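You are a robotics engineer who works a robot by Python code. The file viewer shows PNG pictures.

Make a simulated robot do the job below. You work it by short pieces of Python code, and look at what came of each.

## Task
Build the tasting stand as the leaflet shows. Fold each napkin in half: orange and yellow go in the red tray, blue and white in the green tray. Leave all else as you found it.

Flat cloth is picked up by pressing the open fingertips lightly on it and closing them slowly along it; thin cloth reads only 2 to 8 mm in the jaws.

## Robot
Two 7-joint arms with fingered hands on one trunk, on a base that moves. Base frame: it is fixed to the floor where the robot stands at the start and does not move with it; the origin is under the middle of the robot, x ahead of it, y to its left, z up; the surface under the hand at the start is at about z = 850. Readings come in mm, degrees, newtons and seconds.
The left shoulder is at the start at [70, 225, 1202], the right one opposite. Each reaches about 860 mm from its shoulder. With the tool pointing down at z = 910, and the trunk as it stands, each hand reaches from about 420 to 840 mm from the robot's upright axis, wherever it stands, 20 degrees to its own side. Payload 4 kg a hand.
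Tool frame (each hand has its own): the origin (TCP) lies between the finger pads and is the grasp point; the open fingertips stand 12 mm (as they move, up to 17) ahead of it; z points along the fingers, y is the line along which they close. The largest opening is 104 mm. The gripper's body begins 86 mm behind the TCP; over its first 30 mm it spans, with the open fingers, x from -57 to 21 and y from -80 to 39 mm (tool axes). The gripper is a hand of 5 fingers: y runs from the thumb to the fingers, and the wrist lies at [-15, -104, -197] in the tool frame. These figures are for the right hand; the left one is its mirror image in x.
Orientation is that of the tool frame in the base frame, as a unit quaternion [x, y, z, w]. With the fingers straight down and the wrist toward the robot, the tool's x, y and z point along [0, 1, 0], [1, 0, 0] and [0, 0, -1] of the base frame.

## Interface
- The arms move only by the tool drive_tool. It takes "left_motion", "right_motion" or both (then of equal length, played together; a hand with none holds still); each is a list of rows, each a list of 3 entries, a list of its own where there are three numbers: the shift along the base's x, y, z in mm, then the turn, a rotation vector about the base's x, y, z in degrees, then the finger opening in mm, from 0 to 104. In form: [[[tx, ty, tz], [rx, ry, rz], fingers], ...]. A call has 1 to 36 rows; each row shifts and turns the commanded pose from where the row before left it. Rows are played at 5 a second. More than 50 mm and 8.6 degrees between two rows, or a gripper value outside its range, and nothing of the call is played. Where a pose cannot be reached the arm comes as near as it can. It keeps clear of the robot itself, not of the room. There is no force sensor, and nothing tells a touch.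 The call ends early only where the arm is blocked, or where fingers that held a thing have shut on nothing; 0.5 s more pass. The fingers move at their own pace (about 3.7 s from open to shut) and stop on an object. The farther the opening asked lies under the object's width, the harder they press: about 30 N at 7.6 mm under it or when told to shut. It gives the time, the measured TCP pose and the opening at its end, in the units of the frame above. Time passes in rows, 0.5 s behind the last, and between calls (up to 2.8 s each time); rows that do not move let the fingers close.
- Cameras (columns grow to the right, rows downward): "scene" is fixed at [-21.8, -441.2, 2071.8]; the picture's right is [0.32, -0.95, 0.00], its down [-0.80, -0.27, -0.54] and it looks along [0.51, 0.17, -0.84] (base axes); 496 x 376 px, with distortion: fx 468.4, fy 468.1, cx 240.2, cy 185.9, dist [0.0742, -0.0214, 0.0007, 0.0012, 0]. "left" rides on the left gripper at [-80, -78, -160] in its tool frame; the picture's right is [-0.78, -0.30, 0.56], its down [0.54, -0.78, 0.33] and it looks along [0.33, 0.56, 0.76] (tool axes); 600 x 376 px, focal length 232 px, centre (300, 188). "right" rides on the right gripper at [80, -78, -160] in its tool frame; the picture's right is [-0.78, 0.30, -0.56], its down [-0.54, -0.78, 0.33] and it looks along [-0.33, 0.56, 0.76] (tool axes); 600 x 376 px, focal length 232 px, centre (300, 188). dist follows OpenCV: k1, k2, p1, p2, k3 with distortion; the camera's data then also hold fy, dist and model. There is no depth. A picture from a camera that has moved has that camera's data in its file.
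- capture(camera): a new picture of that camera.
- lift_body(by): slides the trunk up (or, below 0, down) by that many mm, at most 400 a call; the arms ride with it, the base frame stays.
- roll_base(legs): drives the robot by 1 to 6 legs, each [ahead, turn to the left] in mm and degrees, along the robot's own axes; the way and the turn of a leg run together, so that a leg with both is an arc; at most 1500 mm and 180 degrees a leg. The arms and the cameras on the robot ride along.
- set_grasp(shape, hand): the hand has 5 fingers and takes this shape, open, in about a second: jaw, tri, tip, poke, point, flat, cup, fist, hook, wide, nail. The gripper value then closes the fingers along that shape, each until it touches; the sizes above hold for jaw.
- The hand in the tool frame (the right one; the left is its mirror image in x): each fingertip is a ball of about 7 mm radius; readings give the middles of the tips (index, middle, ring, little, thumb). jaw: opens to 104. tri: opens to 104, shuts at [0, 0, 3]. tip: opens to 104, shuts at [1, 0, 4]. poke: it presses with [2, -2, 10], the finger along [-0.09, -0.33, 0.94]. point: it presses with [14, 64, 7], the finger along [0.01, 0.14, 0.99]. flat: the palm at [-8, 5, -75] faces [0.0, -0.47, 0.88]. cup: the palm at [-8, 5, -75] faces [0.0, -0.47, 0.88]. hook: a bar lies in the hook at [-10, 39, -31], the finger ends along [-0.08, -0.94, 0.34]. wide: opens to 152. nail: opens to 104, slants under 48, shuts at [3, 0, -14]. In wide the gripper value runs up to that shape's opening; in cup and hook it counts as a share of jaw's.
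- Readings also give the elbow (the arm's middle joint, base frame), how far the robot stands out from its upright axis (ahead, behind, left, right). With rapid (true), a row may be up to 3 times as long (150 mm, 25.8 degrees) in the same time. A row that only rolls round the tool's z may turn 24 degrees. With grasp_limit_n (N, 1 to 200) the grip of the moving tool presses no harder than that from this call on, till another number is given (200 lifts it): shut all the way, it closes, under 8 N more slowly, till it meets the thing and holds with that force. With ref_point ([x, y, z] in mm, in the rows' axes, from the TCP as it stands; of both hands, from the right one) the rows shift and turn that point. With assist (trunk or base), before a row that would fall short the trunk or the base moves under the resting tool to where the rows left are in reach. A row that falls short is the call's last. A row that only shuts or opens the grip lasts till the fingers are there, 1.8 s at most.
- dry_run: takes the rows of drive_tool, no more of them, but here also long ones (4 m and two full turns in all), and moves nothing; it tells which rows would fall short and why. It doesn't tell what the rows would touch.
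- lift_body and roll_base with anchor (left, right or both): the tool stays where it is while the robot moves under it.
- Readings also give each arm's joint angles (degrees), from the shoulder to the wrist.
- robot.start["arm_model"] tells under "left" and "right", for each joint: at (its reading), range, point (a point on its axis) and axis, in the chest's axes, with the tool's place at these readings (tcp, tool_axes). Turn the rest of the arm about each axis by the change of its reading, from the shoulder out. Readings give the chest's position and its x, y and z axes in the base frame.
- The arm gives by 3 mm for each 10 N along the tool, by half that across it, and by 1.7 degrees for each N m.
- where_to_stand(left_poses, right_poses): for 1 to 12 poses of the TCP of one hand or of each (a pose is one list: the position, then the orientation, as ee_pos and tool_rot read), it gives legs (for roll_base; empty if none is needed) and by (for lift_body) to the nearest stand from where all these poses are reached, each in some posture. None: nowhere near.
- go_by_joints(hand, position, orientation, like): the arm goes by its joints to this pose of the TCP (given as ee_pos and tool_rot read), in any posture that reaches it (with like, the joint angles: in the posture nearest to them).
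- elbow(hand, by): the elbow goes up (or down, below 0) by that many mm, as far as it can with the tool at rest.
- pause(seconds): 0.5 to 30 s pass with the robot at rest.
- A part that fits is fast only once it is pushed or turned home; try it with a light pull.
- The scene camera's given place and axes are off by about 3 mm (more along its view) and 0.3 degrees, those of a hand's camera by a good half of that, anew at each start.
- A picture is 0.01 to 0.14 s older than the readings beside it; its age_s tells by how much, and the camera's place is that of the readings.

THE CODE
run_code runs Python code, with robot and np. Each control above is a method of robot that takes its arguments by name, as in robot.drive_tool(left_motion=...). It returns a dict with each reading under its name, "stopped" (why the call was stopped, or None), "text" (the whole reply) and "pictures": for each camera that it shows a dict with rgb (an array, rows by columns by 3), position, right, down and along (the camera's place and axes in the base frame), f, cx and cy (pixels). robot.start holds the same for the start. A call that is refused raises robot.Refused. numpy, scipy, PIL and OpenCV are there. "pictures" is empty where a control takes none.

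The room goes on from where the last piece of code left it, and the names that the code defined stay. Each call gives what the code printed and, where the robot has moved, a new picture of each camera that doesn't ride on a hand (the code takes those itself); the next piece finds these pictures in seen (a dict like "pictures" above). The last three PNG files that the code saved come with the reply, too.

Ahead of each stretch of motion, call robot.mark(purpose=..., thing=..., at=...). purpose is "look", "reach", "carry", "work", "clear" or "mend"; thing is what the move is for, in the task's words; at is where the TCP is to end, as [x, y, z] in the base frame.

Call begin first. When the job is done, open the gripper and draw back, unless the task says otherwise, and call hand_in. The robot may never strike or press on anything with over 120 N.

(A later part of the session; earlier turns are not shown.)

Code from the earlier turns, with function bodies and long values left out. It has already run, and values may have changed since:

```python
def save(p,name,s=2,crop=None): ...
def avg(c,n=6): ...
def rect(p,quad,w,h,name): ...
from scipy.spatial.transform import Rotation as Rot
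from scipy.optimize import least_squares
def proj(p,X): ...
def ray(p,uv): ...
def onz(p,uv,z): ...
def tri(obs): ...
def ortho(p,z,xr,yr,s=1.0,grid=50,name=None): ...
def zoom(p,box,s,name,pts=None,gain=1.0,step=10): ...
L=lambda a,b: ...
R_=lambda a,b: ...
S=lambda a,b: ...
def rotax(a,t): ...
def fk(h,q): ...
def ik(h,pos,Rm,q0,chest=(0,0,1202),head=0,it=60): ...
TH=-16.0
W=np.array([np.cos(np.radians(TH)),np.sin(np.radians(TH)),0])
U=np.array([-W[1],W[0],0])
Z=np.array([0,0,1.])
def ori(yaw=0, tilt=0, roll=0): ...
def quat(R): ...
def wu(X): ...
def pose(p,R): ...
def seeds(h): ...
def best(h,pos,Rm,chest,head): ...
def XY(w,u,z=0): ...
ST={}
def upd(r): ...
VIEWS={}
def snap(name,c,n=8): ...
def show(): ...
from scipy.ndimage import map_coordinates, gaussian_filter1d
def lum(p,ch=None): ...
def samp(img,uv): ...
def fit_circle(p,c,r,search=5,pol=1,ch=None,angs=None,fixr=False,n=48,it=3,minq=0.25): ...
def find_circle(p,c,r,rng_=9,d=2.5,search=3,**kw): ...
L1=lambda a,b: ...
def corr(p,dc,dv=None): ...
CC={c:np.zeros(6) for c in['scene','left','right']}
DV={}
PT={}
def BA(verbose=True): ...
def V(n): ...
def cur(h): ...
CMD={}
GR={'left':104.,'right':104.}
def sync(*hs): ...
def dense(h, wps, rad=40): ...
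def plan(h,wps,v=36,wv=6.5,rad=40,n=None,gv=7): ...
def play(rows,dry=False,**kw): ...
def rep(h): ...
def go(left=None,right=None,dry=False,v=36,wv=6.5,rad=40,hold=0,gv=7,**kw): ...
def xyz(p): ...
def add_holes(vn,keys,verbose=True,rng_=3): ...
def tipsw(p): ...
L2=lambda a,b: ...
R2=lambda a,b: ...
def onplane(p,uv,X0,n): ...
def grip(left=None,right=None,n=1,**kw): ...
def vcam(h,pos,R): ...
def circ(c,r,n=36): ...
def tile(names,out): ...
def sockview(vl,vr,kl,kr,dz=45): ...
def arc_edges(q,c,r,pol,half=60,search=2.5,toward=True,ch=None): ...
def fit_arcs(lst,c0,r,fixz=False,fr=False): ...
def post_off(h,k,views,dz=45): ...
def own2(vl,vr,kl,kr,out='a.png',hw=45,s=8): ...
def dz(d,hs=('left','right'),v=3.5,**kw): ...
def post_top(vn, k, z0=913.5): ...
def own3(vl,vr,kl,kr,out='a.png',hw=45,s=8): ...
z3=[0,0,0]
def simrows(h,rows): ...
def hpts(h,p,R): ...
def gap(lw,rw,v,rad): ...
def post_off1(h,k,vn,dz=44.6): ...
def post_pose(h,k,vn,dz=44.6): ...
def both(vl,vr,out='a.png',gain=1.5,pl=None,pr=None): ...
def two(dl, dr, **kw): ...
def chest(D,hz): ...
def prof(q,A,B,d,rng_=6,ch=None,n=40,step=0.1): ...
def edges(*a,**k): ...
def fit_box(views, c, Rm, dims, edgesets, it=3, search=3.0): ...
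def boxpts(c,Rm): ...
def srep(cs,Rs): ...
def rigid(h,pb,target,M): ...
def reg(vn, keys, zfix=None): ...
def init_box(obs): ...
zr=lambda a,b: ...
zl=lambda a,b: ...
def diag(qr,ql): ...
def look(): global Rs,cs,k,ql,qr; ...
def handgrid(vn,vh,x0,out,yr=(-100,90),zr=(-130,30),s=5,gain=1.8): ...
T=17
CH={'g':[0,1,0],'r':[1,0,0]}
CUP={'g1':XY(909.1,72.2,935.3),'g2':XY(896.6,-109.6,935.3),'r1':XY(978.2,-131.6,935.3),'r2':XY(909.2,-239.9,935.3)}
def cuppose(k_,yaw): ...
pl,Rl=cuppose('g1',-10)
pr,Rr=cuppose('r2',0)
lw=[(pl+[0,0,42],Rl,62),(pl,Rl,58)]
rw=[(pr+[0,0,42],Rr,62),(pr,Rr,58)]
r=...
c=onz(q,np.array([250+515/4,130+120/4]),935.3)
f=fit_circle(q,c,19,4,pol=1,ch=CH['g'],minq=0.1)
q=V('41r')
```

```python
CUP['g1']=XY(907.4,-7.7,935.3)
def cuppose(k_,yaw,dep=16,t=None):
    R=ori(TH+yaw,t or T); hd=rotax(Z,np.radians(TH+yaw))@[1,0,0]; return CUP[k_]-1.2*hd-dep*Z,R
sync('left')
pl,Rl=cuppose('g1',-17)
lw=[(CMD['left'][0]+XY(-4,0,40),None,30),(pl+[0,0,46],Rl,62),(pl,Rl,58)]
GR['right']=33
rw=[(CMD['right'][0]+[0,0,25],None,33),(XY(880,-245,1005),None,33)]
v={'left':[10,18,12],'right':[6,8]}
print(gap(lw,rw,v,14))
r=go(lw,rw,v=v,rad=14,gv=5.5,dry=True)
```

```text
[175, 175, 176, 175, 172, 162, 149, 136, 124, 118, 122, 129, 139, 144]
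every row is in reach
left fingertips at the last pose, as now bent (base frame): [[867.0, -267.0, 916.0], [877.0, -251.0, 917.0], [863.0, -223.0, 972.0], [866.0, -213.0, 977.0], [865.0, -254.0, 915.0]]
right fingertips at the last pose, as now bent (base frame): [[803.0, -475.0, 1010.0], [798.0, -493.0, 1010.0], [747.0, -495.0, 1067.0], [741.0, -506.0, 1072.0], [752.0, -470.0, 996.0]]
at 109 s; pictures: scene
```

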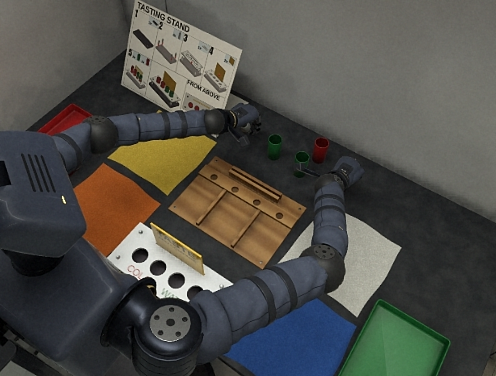

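```python
robot.mark(purpose='mend',thing='cup',at=xyz(pl))
r=go(lw,rw,v={'left':[9,16,10],'right':[6,8]},rad=14,gv=5,grasp_limit_n=4)
print(ST['left_fingertips'],ST['right_fingertips'])
snap('42l','left');snap('42r','right')
both('42l','42r',pl=np.vstack([circ(CUP['g1'],21,24),circ(CUP['g1']-82.5*Z,21,24),tipsw(VIEWS['42l'])]))
tw=tipsw(VIEWS['42l'])-CUP['g1']; print(np.c_[tw@W,tw@U,tw[:,2],np.linalg.norm(tw[:,:2],axis=1)].round(1))
```

```text
left wuz [905.7  -7.3] 919.1 err [-0.5  0.2 -0.2] [0.06 0.1  0.02] grip 58.0 q [66.0, -3.0, -84.0, 26.0, 41.0, -21.0, 38.0]
right wuz [ 878.3 -245.3] 1005.9 err [-1.7  0.2  0.9] [-0.09 -0.24 -0.12] grip 35.5 q [81.0, 37.0, -103.0, 71.0, 34.0, -34.0, 72.0]
[[-8.7, 35.2, 4.0], [9.4, 37.0, 3.3], [24.9, -7.1, -55.6], [37.6, -7.9, -61.5], [0.1, -37.4, 3.4]] [[8.7, 23.8, 3.7], [-9.5, 24.4, 4.2], [-25.2, -5.3, -63.5], [-36.5, -6.2, -67.6], [0.0, -28.0, 2.8]]
[[ 29.1 -18.1  -9.8  34.3]
 [ 35.8  -1.3  -8.6  35.9]
 [-16.4  30.9  34.9  34.9]
 [-15.   43.8  40.4  46.3]
 [-34.9  10.6 -30.3  36.5]]
at 113 s; pictures: scene, a.png
```

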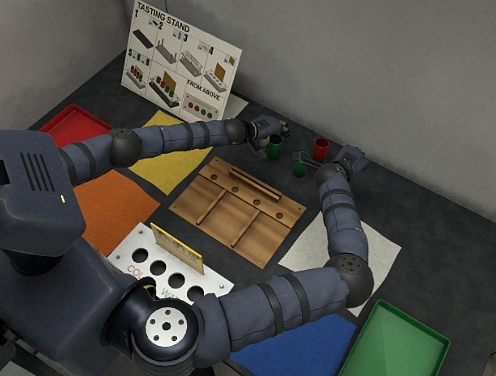

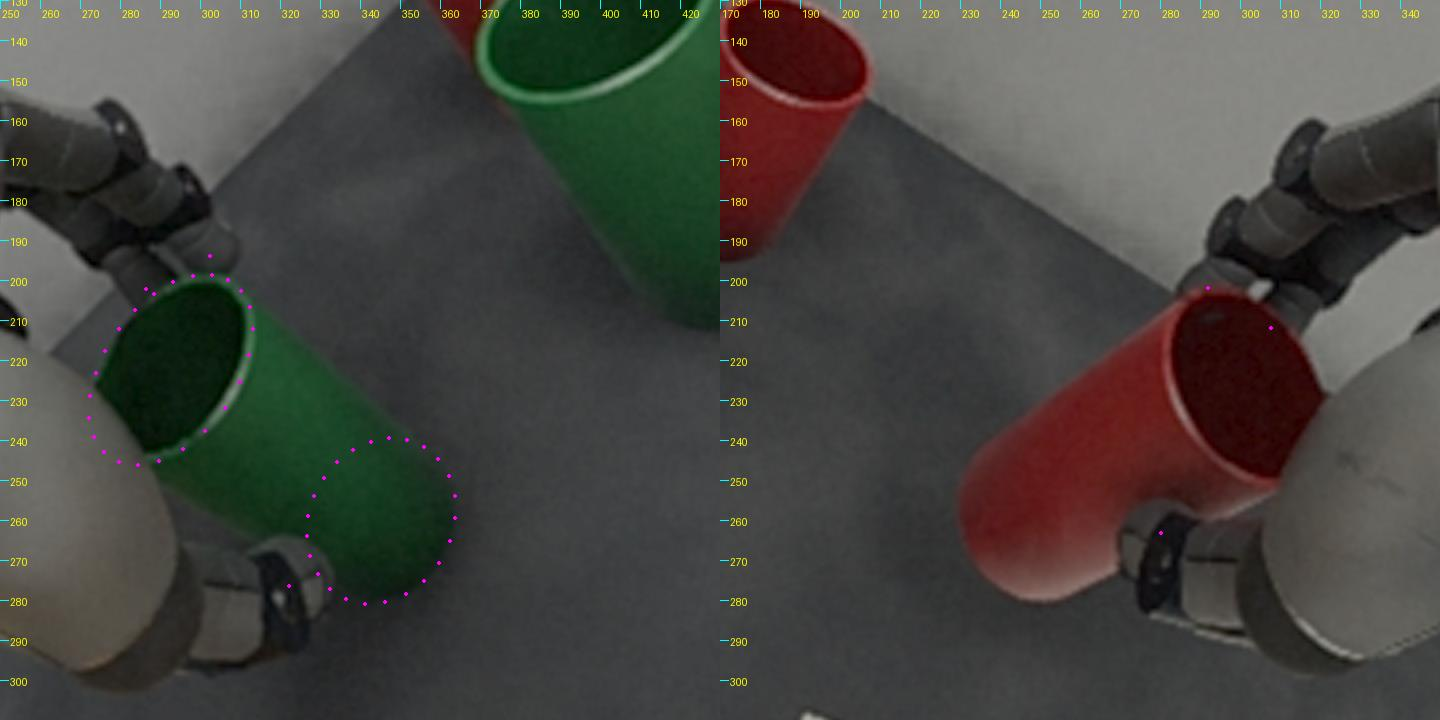

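```python
def close(h,seq,lim):
    r=play({x:[[z3,z3,g] for g in seq] for x in h},grasp_limit_n=lim)
    for x in h: print(x,ST[x+'_fingertips'])
close(['left'],[50,45,41,37,33],4)
snap('43l','left');q=V('43l');zoom(q,(250,150,400,300),5,'a.png',gain=1.6,pts=proj(q,np.vstack([circ(CUP['g1'],21,24),circ(CUP['g1']-82.5*Z,21,24)])))
```

```text
left wuz [906.1  -7.4] 919.2 err [-0.1 -0.  -0.1] [0.11 0.   0.03] grip 40.6 q [66.0, -3.0, -84.0, 26.0, 41.0, -21.0, 38.0]
left [[-9.2, 25.9, 3.0], [9.2, 27.2, 3.2], [25.0, -7.6, -61.0], [35.9, -7.6, -67.2], [0.6, -26.5, 2.8]]
at 115 s; pictures: scene, a.png
```

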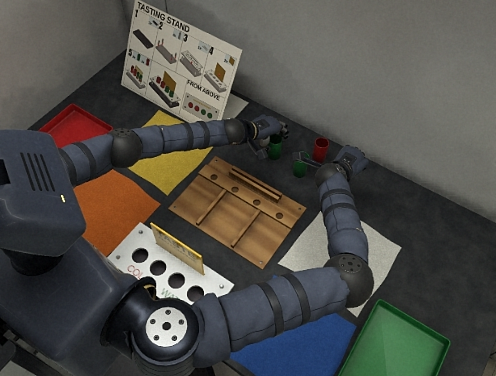

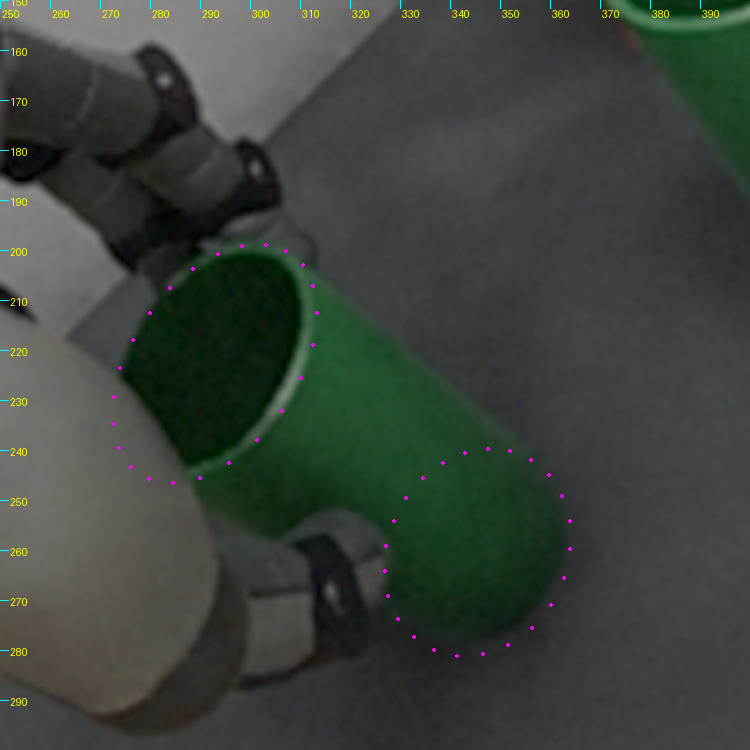

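```python
robot.mark(purpose='carry',thing='cup',at=xyz(PT['J0']+[0,0,24]))
r=go(left=[(CMD['left'][0]+[0,0,25],),(XY(850,60,1010),ori(TH-22,T))],v=[8,22],rad=20)
r=upd(robot.roll_base(legs=[[-135,0]])); sync(); rep('left');rep('right'); print(ST['robot x, y, heading'])
def holepose(h,k_,dep,gapz=5):
    yaw=42 if h=='right' else -42; hd=rotax(Z,np.radians(TH+yaw))@[1,0,0]
    return PT[k_]-1.2*hd+Z*(gapz+82.5-dep),ori(TH+yaw,T)
pr,Rr=holepose('right','J0',11)
rw=[(XY(560,-230,1020),ori(TH+15,T)),(XY(372,-175,1022),ori(TH+38,T)),(XY(368,40,1018),Rr),(pr+[0,0,8],Rr),(pr,Rr)]
lw=[(XY(600,200,1015),ori(TH-45,T)),(XY(470,255,1010),ori(TH-60,T))]
v={'left':[18,14],'right':[32,30,30,18,8]}
print(gap(lw,rw,v,40))
r=go(lw,rw,v=v,rad=40,dry=True)
```

```text
left wuz [850.2  59.6] 1009.6 err [ 0.1 -0.5 -0.4] [-0.19  0.05  0.27] grip 39.1 q [71.0, 25.0, -85.0, 73.0, 38.0, -37.0, 47.0]
left wuz [714.4  59.7] 1008.2 err [0. 0. 0.] [0. 0. 0.] grip 38.4 q [72.0, 25.0, -85.0, 73.0, 38.0, -37.0, 47.0]
right wuz [ 743.  -244.9] 1004.2 err [0. 0. 0.] [0. 0. 0.] grip 35.4 q [82.0, 37.0, -103.0, 71.0, 35.0, -35.0, 72.0]
[-7.3, 3.0, -16.0]
[208, 225, 246, 268, 292, 317, 341, 365, 389, 408, 418, 426, 422, 401, 375, 349, 322, 295, 269, 242, 224, 206, 195, 195]
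every row is in reach
left fingertips at the last pose, as now bent (base frame): [[518.0, 89.0, 1016.0], [535.0, 92.0, 1016.0], [539.0, 145.0, 1069.0], [550.0, 151.0, 1075.0], [514.0, 140.0, 1001.0]]
right fingertips at the last pose, as now bent (base frame): [[403.0, -6.0, 1002.0], [411.0, -22.0, 1002.0], [375.0, -58.0, 1057.0], [377.0, -69.0, 1062.0], [361.0, -36.0, 987.0]]
at 119 s; pictures: scene
```

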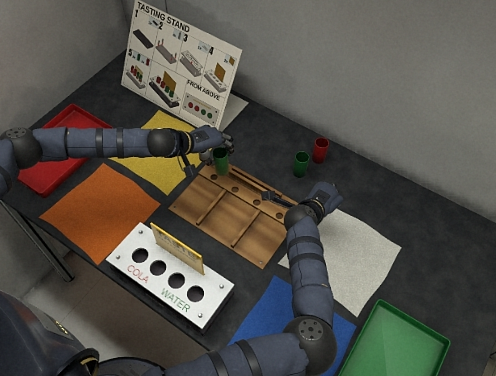

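```python
r=go(lw,rw,v=v,rad=40)
print(ST['left_fingertips'],ST['right_fingertips'])
snap('44l','left',12);snap('44r','right',12);save(VIEWS['44l'],'l.png',2.5);save(VIEWS['44r'],'r.png',2.5)
```

```text
left wuz [468.5 254.7] 1011.6 err [-1.5  0.1  1.6] [-0.24 -0.28 -0.13] grip 38.4 q [62.0, 77.0, -84.0, 108.0, 126.0, -30.0, -61.0]
right wuz [376.8  82.6] 998.5 err [-2.1  0.8  1.5] [ 0.22 -0.06 -0.27] grip 35.5 q [67.0, 22.0, -103.0, 127.0, 7.0, -68.0, 78.0]
[[-9.2, 25.9, 3.0], [8.6, 27.0, 3.8], [25.6, -6.6, -61.7], [36.5, -6.3, -68.2], [0.6, -26.5, 2.8]] [[8.7, 23.8, 3.7], [-9.5, 24.4, 4.2], [-25.4, -5.5, -63.2], [-36.0, -7.2, -67.9], [0.4, -28.8, 3.6]]
at 124 s; pictures: scene, l.png, r.png
```

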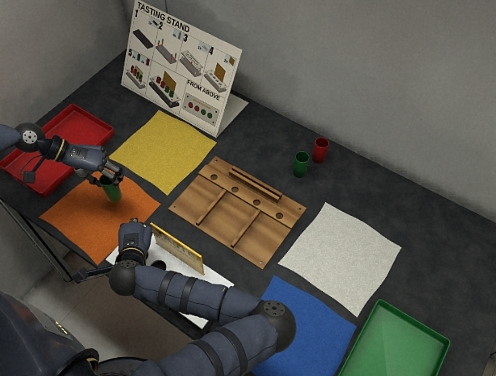

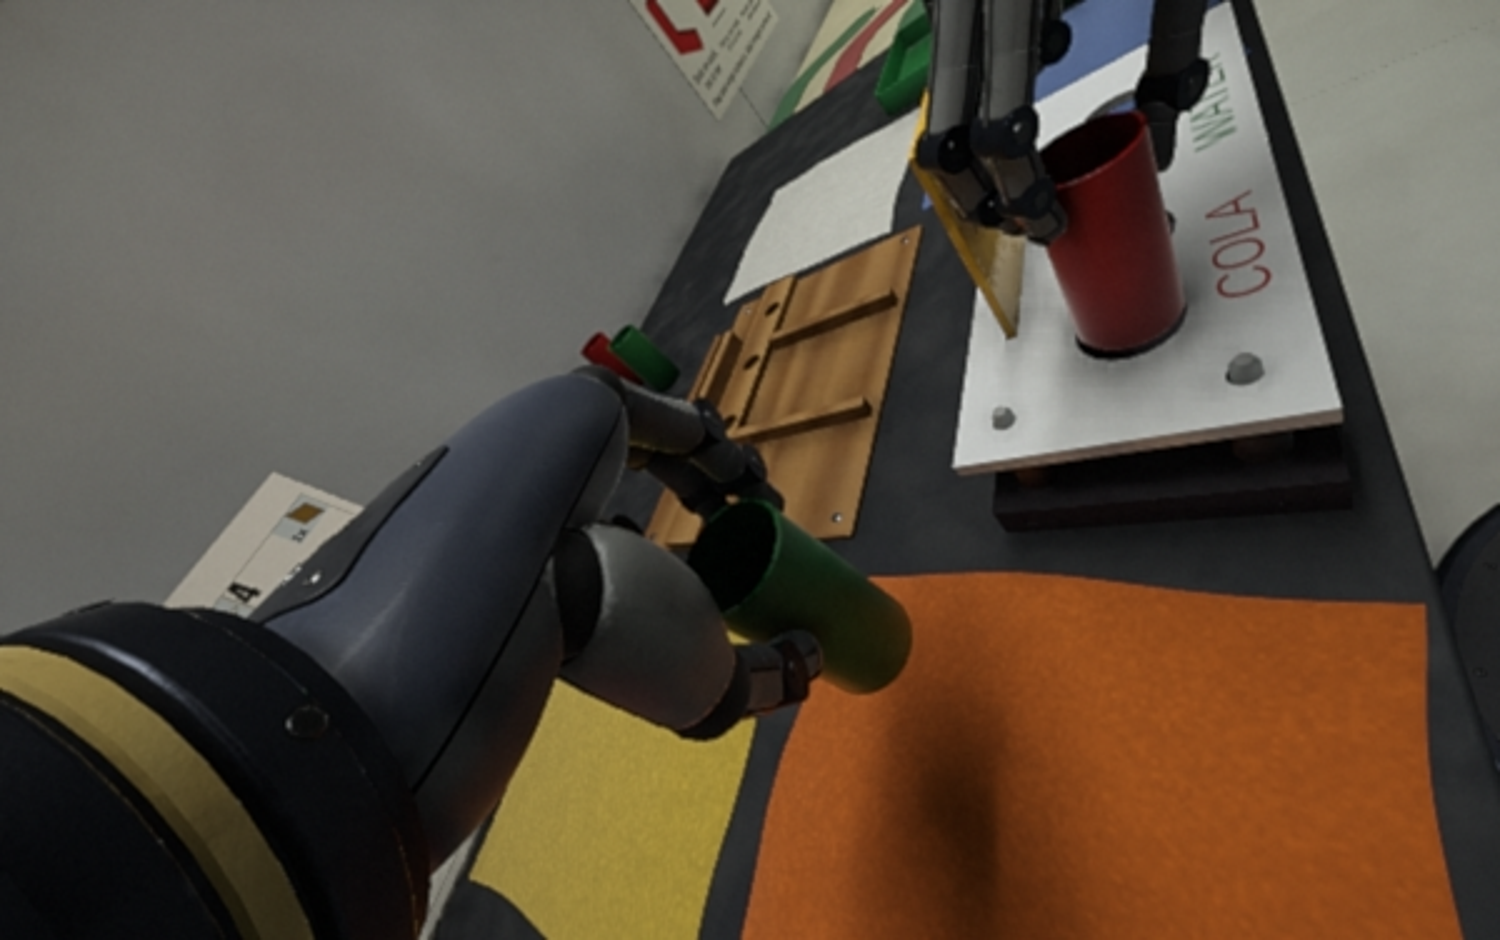

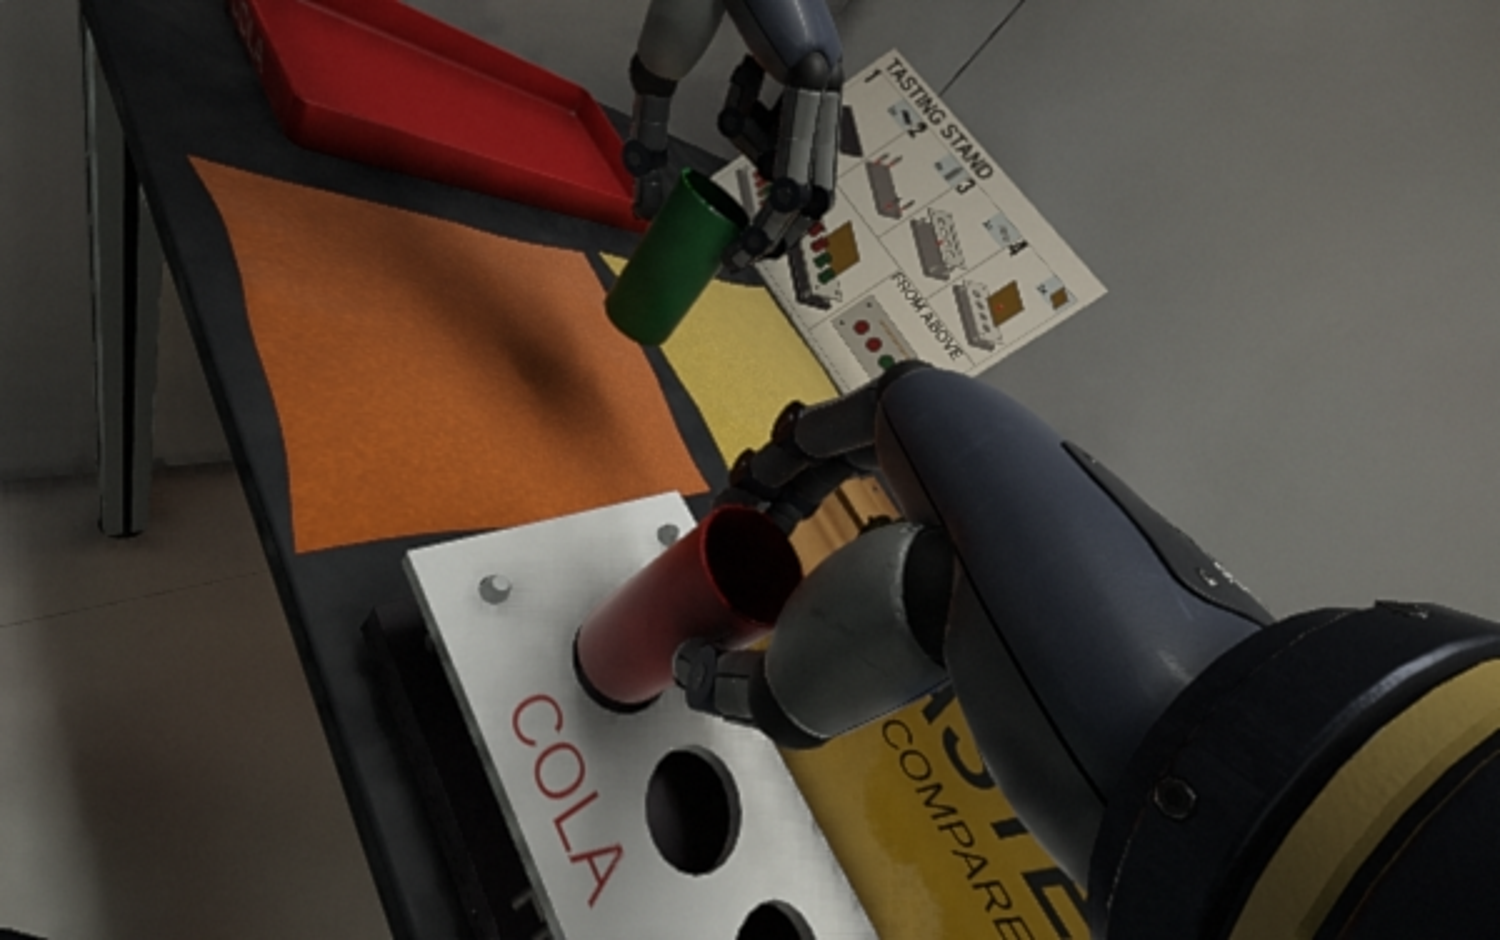

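```python
RC=21.1;HC=82.5
def reg_hole(vn,k_):
    q=V(vn) if vn in DV else corr(VIEWS[vn],CC[VIEWS[vn]['cam']])
    a,ra=fit_arcs([(q,arc_edges(q,PT[k_],21.8,1,half=70,search=2.5))],PT[k_],21.75,fixz=True)
    d=np.r_[a[:2]-PT[k_][:2],0]; print(' hole',vn,wu(d),round(ra,2))
    q=dict(q); q['position']=q['position']-d; return q
def cyl_model(x):
    ax=np.array([x[3],x[4],1.]);ax/=np.linalg.norm(ax); return x[:3],ax
def cyl_pts(q,x,parts):
    b,ax=cyl_model(x); d=q['position']-b; d-=ax*(d@ax); dist=np.linalg.norm(d); e1=d/dist; e2=np.cross(ax,e1); out=[]
    rad=lambda t:np.cos(t)*e1+np.sin(t)*e2; ts=np.arccos(RC/dist)
    for kind,lo,hi in parts:
        for s in np.linspace(lo,hi,14):
            if kind=='foot': t=np.radians(s); out.append((b+RC*rad(t),rad(t),kind))
            elif kind=='rim': t=np.radians(s); out.append((b+HC*ax+19.2*rad(t),rad(t),kind))
            else: t=ts*(1 if kind=='sideA' else -1); out.append((b+s*ax+RC*rad(t),rad(t),kind))
    return out
def fit_cup(qs,partss,x0,col,it=4,search=3.5,prior=0.15):
    x=np.array(x0,float); chm=[1,0,0] if col=='r' else [0,1,0]; chc=[1,-.5,-.5] if col=='r' else [-.5,1,-.5]
    for k_ in range(it):
        M=[]
        for i,(q,parts) in enumerate(zip(qs,partss)):
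            im={'foot':lum(q,chm),'rim':lum(q,chm)}; imc=lum(q,chc)
            for j,(X,nn,kind) in enumerate(cyl_pts(q,x,parts)):
                u=proj(q,X)
                if kind in('foot','rim'):
                    tg=np.cross(cyl_model(x)[1],nn); d=proj(q,X+tg)-u; n=np.array([-d[1],d[0]]); n/=np.linalg.norm(n)
                else:
                    d=proj(q,X+cyl_model(x)[1])-u; n=np.array([-d[1],d[0]]); n/=np.linalg.norm(n)
                if n@(proj(q,X+nn)-u)<0:n=-n
                if not(4<u[0]<595 and 4<u[1]<371): continue
                s=np.arange(-search,search,0.05); g=gaussian_filter1d(samp(im.get(kind,imc),u+s[:,None]*n),5,order=1,mode='nearest')
                g=g if kind=='rim' else -g
                jj=g.argmax()
                if 0<jj<len(s)-1 and g[jj]>0.1: M.append((i,j,u+s[jj]*n,n))
        def f(x):
            pts=[cyl_pts(q,x,parts) for q,parts in zip(qs,partss)]
            return np.r_[[(proj(qs[i],pts[i][j][0])-e)@n for i,j,e,n in M],(x[2]-x0[2])*prior]
        r=least_squares(f,x,loss='soft_l1',f_scale=0.2,x_scale=[1,1,1,.01,.01]); x=r.x; search=max(1.6,search*0.7)
    b,ax=cyl_model(x); print(' cup foot',wu(b),b[2].round(1),'lean w,u',np.degrees([ax@W,ax@U]).round(1),'med',np.median(np.abs(r.fun)).round(2),len(M))
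    for i,q in enumerate(qs):
        pts=proj(q,np.array([a[0] for a in cyl_pts(q,x,partss[i])])); c=proj(q,b+ax*40).round().astype(int)
        zoom(q,(c[0]-60,c[1]-60,c[0]+60,c[1]+60),6,'t%d.jpg'%i,gain=1.7,pts=pts)
    tile(['t%d.jpg'%i for i in range(len(qs))],'a.png')
    return b,ax
qr=reg_hole('44r','J0');ql=reg_hole('44l','J0')
OWN={'right':[('foot',-70,70),('rim',-100,-10),('rim',0,40),('sideB',5,60)],'left':[('foot',-70,70),('rim',10,100),('rim',-40,0),('sideA',5,60)]}
OTH=[('foot',-70,70),('sideA',5,40),('sideB',5,40)]
b,ax=fit_cup([qr,ql],[OWN['right'],OTH],np.r_[PT['J0']+[0,0,6],0,0],'r')
print(wu(PT['J0']))
```

```text
hole 44r [-1.  0.] 0.13
 hole 44l [-0.1 -0.2] 0.17
 cup foot [379.  85.] 927.4 lean w,u [-2.1 -2.2] med 0.24 97
[379.9  83.2]
at 124 s; pictures: a.png
```

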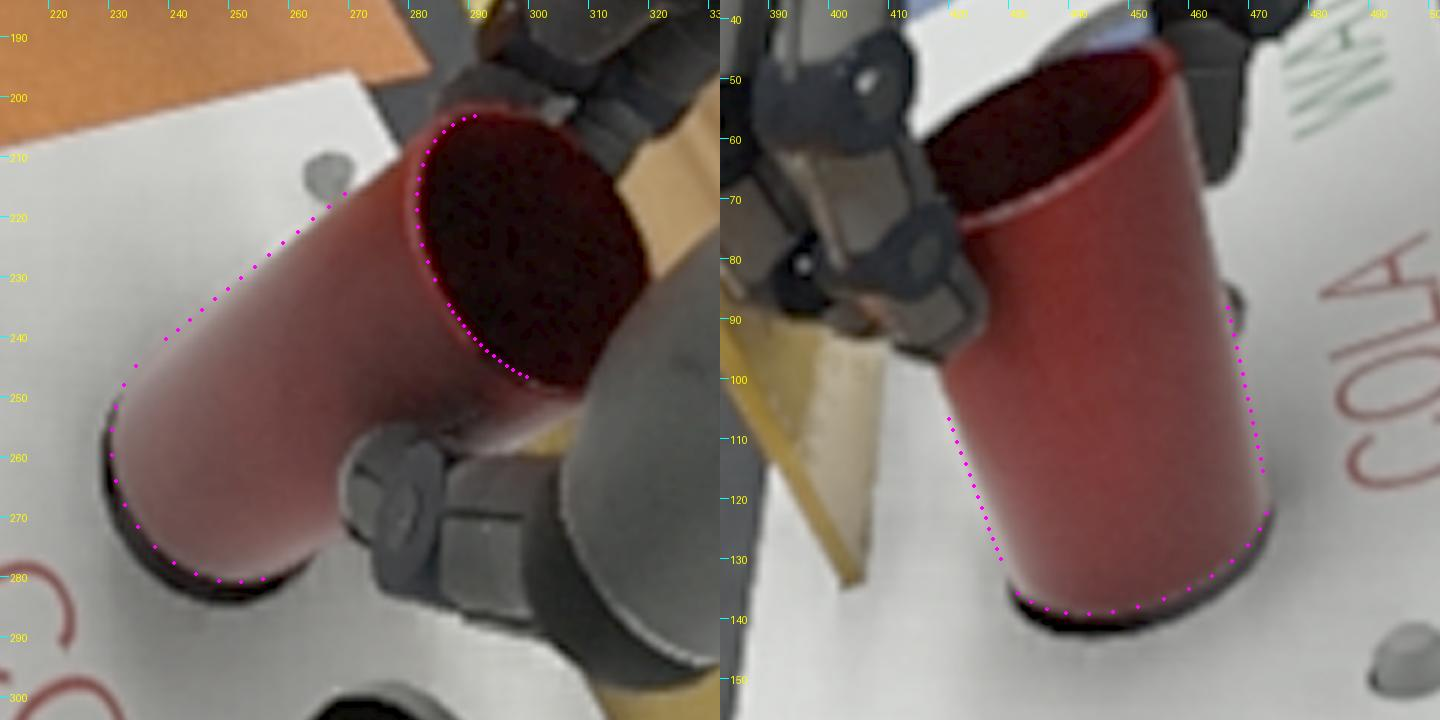

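```python
def upright(ax): return Rot.from_rotvec(np.cross(ax,Z)).as_matrix()
p1,R1=rigid('right',b,PT['J0']+[0,0,3],upright(ax))
robot.mark(purpose='work',thing='cup',at=xyz(p1-[0,0,50]))
r=go(right=[(p1,R1),(p1-[0,0,9],)],v=[2,2.5],wv=1.5,rad=0)
snap('45l','left');snap('45r','right')
qr=V('45r');ql=V('45l')
b,ax=fit_cup([qr,ql],[OWN['right'][1:],[('rim',-60,30),('sideA',15,45),('sideB',15,45)]],np.r_[PT['J0']+[0,0,-6],0,0],'r',prior=0.02)
```

```text
right wuz [380.7  83.8] 986.2 err [-1.8  0.9  2. ] [ 0.11 -0.25  0.24] grip 35.5 q [68.0, 21.0, -103.0, 124.0, 11.0, -67.0, 77.0]
 cup foot [380.7  83.6] 915.9 lean w,u [-1.3 -0.1] med 0.35 82
at 127 s; pictures: scene, a.png
```

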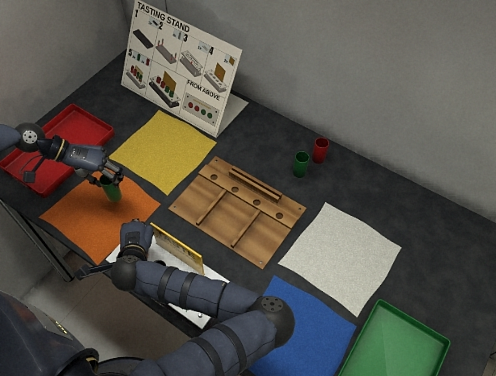

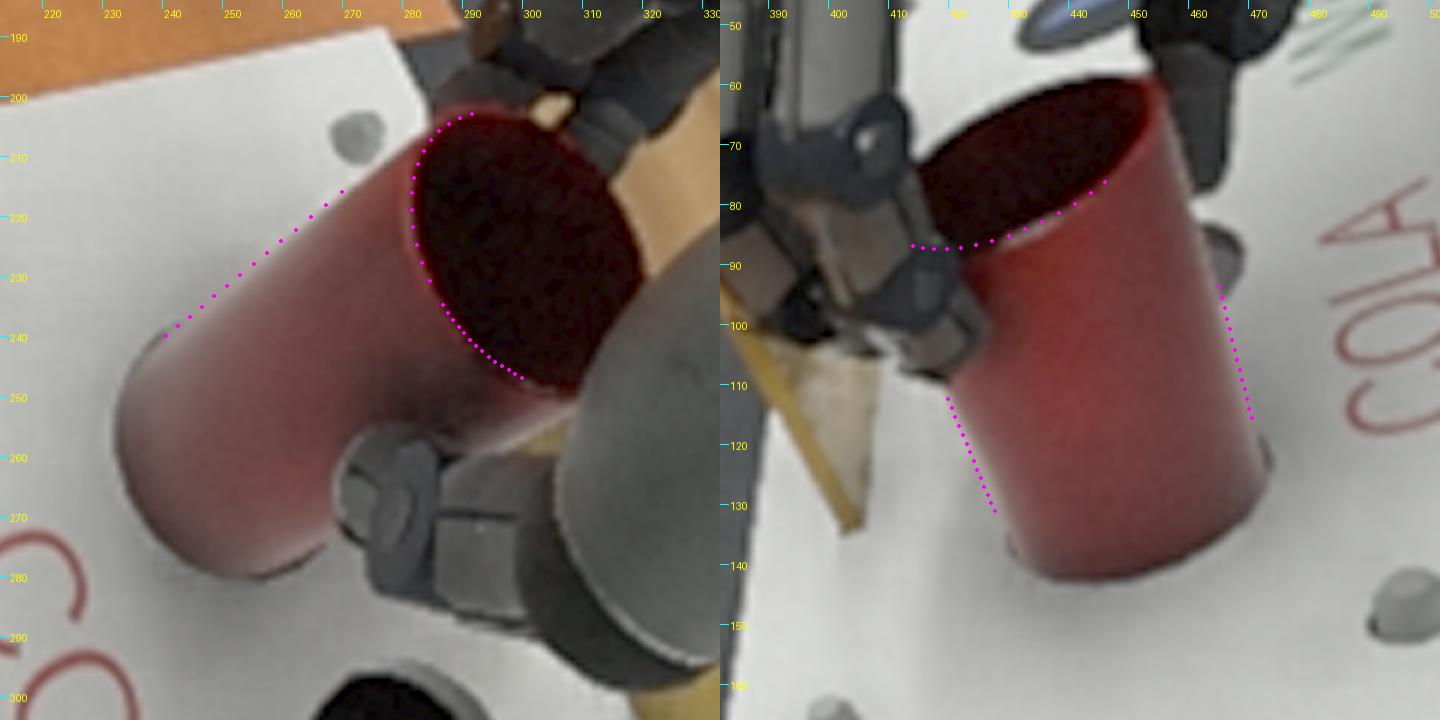

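```python
p0=CMD['right'][0]
r=go(right=[(p0+XY(0.3,0,-36),),(p0+XY(0.3,0,-43),)],v=[9,3.5],rad=0)
robot.mark(purpose='clear',thing='cup',at=xyz(p0))
r=grip(right=52)
snap('46l','left');snap('46r','right')
b,ax=fit_cup([V('46r'),V('46l')],[OWN['right'][1:3],[('rim',-40,60),('sideA',52,62),('sideB',52,62)]],np.r_[PT['J0'][:2],873.7,0,0],'r',prior=0.02)
pl,Rl=holepose('left','J3',16)
RrC=CMD['right'][1]
rw=[(CMD['right'][0]+XY(-1,0,50),None,52),(XY(365,-60,1010),ori(TH+42,T),56),(XY(375,-200,1015),None,60),(XY(470,-290,1010),ori(TH+60,T),62)]
lw=[(XY(385,235,1040),ori(TH-45,T)),(XY(366,120,1042),Rl),(XY(368,-50,1035),Rl),(pl+[0,0,10],Rl),(pl,Rl)]
v={'right':[14,32,32,16],'left':[12,24,26,16,8]}
print(gap(lw,rw,v,30))
r=go(lw,rw,v=v,rad=30,dry=True)
```

```text
right wuz [381.2  84.2] 945.6 err [-1.4  1.3  4.4] [ 0.05 -0.34  0.23] grip 36.0 q [64.0, 21.0, -106.0, 120.0, 5.0, -63.0, 78.0]
right wuz [381.1  83.9] 942.9 err [-1.6  1.   1.7] [ 0.11 -0.25  0.24] grip 52.4 q [63.0, 21.0, -106.0, 119.0, 4.0, -63.0, 79.0]
right [[8.8, 33.0, 3.5], [-9.7, 32.2, 4.2], [-24.7, -7.0, -56.1], [-36.6, -8.9, -62.9], [-0.3, -34.3, 3.1]]
 cup foot [382.5  81. ] 877.4 lean w,u [-2.   1.6] med 0.39 70
[199, 190, 182, 178, 187, 209, 229, 247, 253, 256, 259, 262, 265, 266, 264, 250, 236, 221, 207, 199, 197, 195, 194, 203, 210]
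left hand would fall short: row 12, 13 (row 12: joint 4 at its end (1 is at the shoulder); short by 13.0 mm and 1.0 degrees; the last pose is in reach with the trunk moved by -150.0 mm; with assist the robot looks for a place from which the rows are in reach)
left fingertips at the last pose, as now bent (base frame): [[341.0, -229.0, 998.0], [357.0, -220.0, 998.0], [343.0, -169.0, 1051.0], [352.0, -160.0, 1056.0], [322.0, -181.0, 983.0]]
right fingertips at the last pose, as now bent (base frame): [[388.0, -379.0, 1018.0], [400.0, -391.0, 1018.0], [371.0, -442.0, 1063.0], [376.0, -453.0, 1070.0], [347.0, -430.0, 999.0]]
at 130 s; pictures: scene, a.png
```

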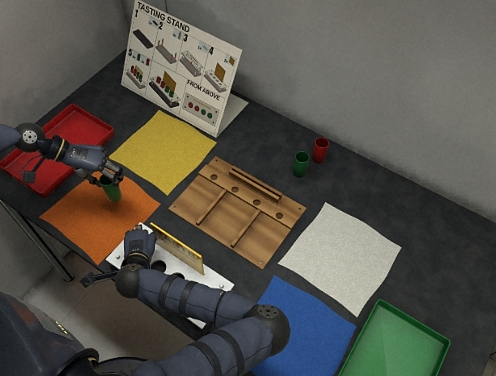

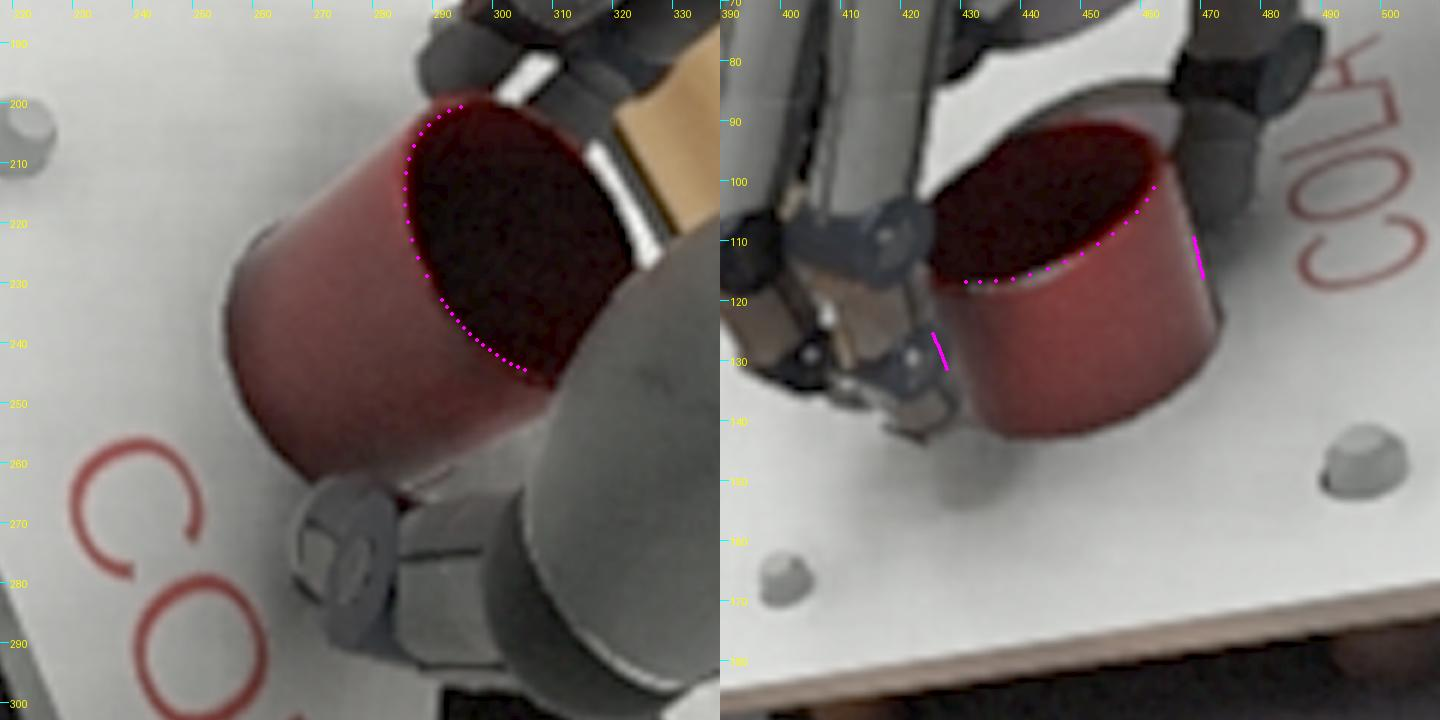

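```python
lw=[(XY(400,225,1036),ori(TH-66,T)),(XY(370,120,1038),ori(TH-66,T)),(XY(368,20,1036),ori(TH-55,T)),(XY(372,-70,1018),Rl),(pl+[0,0,8],Rl),(pl,Rl)]
v={'right':[14,32,32,14],'left':[11,24,26,24,16,8]}
print(gap(lw,rw,v,30))
r=go(lw,rw,v=v,rad=30,dry=True)
if 'every row' in r['text']:
    robot.mark(purpose='carry',thing='cup',at=xyz(PT['J3']+[0,0,20]))
    r=go(lw,rw,v=v,rad=30)
    snap('47l','left',12);snap('47r','right',12);save(VIEWS['47l'],'l.png',2);save(VIEWS['47r'],'r.png',2)
    ql=reg_hole('47l','J3');qr=reg_hole('47r','J3')
    b,ax=fit_cup([ql,qr],[OWN['left'],OTH],np.r_[PT['J3']+[0,0,6],0,0],'g'); print(wu(PT['J3']))
```

```text
[199, 188, 180, 176, 194, 217, 238, 256, 263, 270, 276, 283, 288, 282, 268, 253, 239, 227, 215, 204, 200, 199, 204, 210]
every row is in reach
left fingertips at the last pose, as now bent (base frame): [[341.0, -228.0, 998.0], [357.0, -220.0, 998.0], [343.0, -168.0, 1051.0], [352.0, -160.0, 1057.0], [322.0, -181.0, 983.0]]
right fingertips at the last pose, as now bent (base frame): [[388.0, -378.0, 1018.0], [400.0, -391.0, 1018.0], [371.0, -442.0, 1063.0], [376.0, -452.0, 1069.0], [347.0, -430.0, 999.0]]
left wuz [ 377.3 -102. ] 993.7 err [-1.8  0.   1.6] [-0.35 -0.01  0.04] grip 38.4 q [46.0, 20.0, -84.0, 124.0, 5.0, -71.0, 57.0]
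right wuz [ 469.  -289.2] 1011.6 err [-0.8  1.   1.6] [ 0.07 -0.07  0.07] grip 62.2 q [87.0, 79.0, -112.0, 104.0, 143.0, -30.0, -77.0]
 hole 47l [-0.3 -0.7] 0.2
 hole 47r [-0.4 -1. ] 0.18
 cup foot [ 379.8 -105.9] 927.3 lean w,u [0.  2.8] med 0.25 95
[ 379.9 -102.4]
at 135 s; pictures: scene, l.png, r.png, a.png
```

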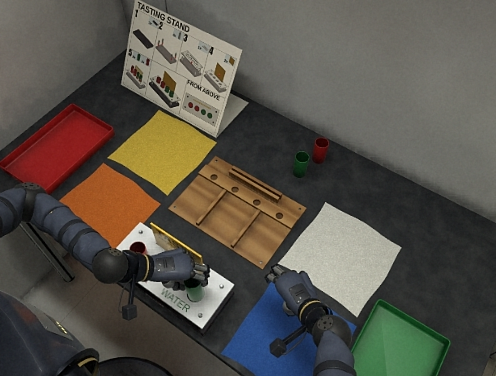

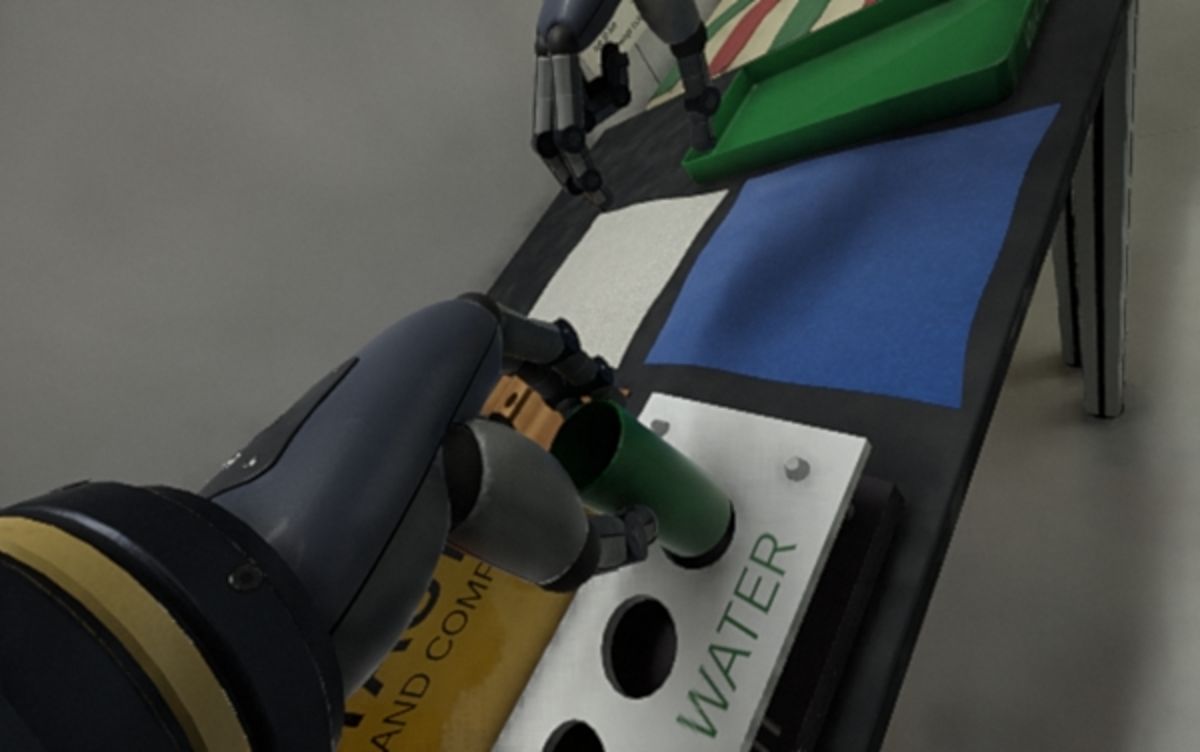

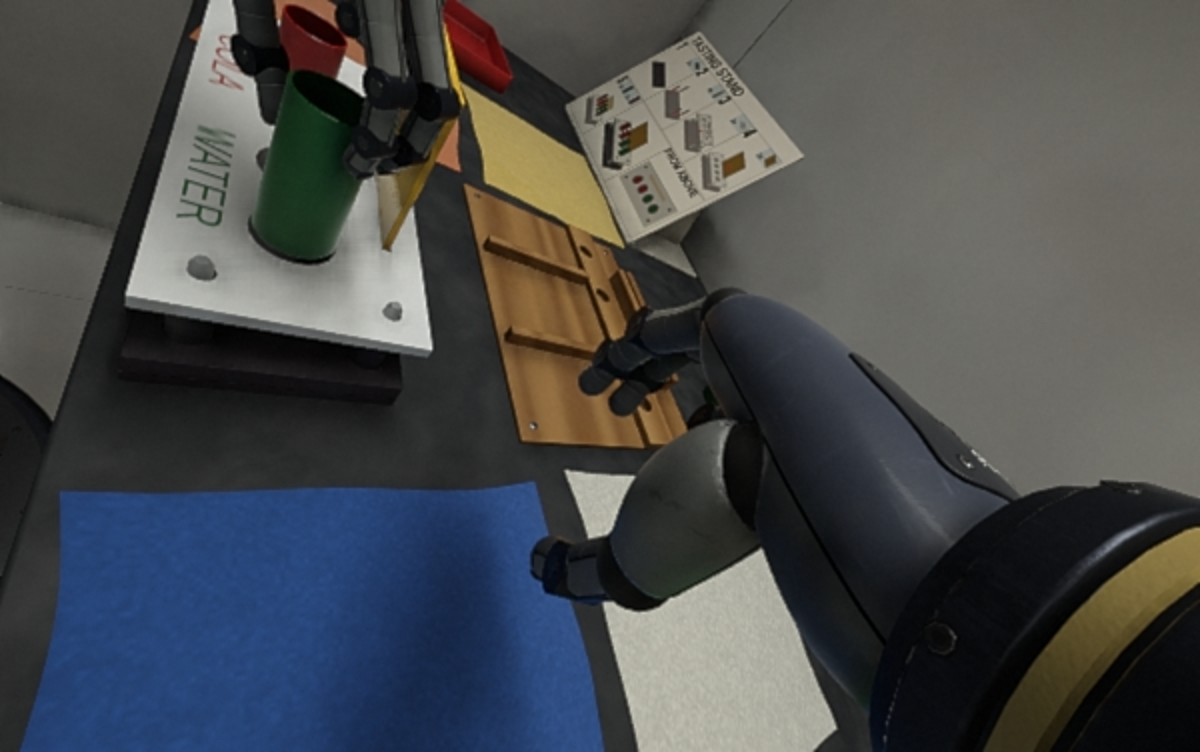

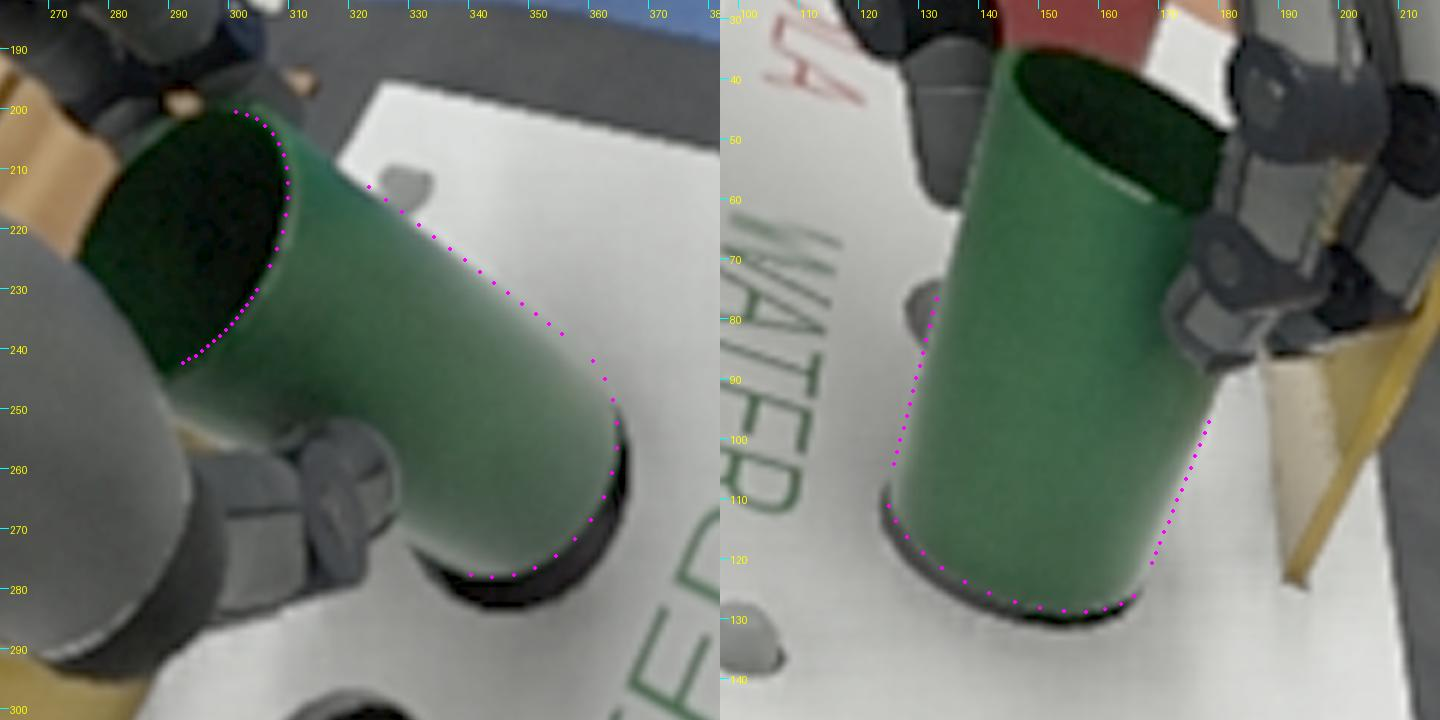

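```python
p1,R1=rigid('left',b,PT['J3']+[0,0,3],upright(ax))
robot.mark(purpose='work',thing='cup',at=xyz(p1-[0,0,50]))
r=go(left=[(p1,R1),(p1-[0,0,9],)],v=[2.2,2.5],wv=1.5,rad=0)
snap('48l','left');snap('48r','right')
b,ax=fit_cup([V('48l'),V('48r')],[OWN['left'][1:],[('rim',-30,60),('sideA',15,45),('sideB',15,45)]],np.r_[PT['J3']+[0,0,-6],0,0],'g',prior=0.02)
```

```text
left wuz [ 377.9 -101.7] 981.2 err [-1.3  0.   1.8] [0.14 0.05 0.07] grip 38.4 q [46.0, 19.0, -85.0, 122.0, 5.0, -73.0, 56.0]
 cup foot [ 379.7 -102. ] 915.0 lean w,u [ 0.1 -0.6] med 0.3 81
at 137 s; pictures: scene, a.png
```

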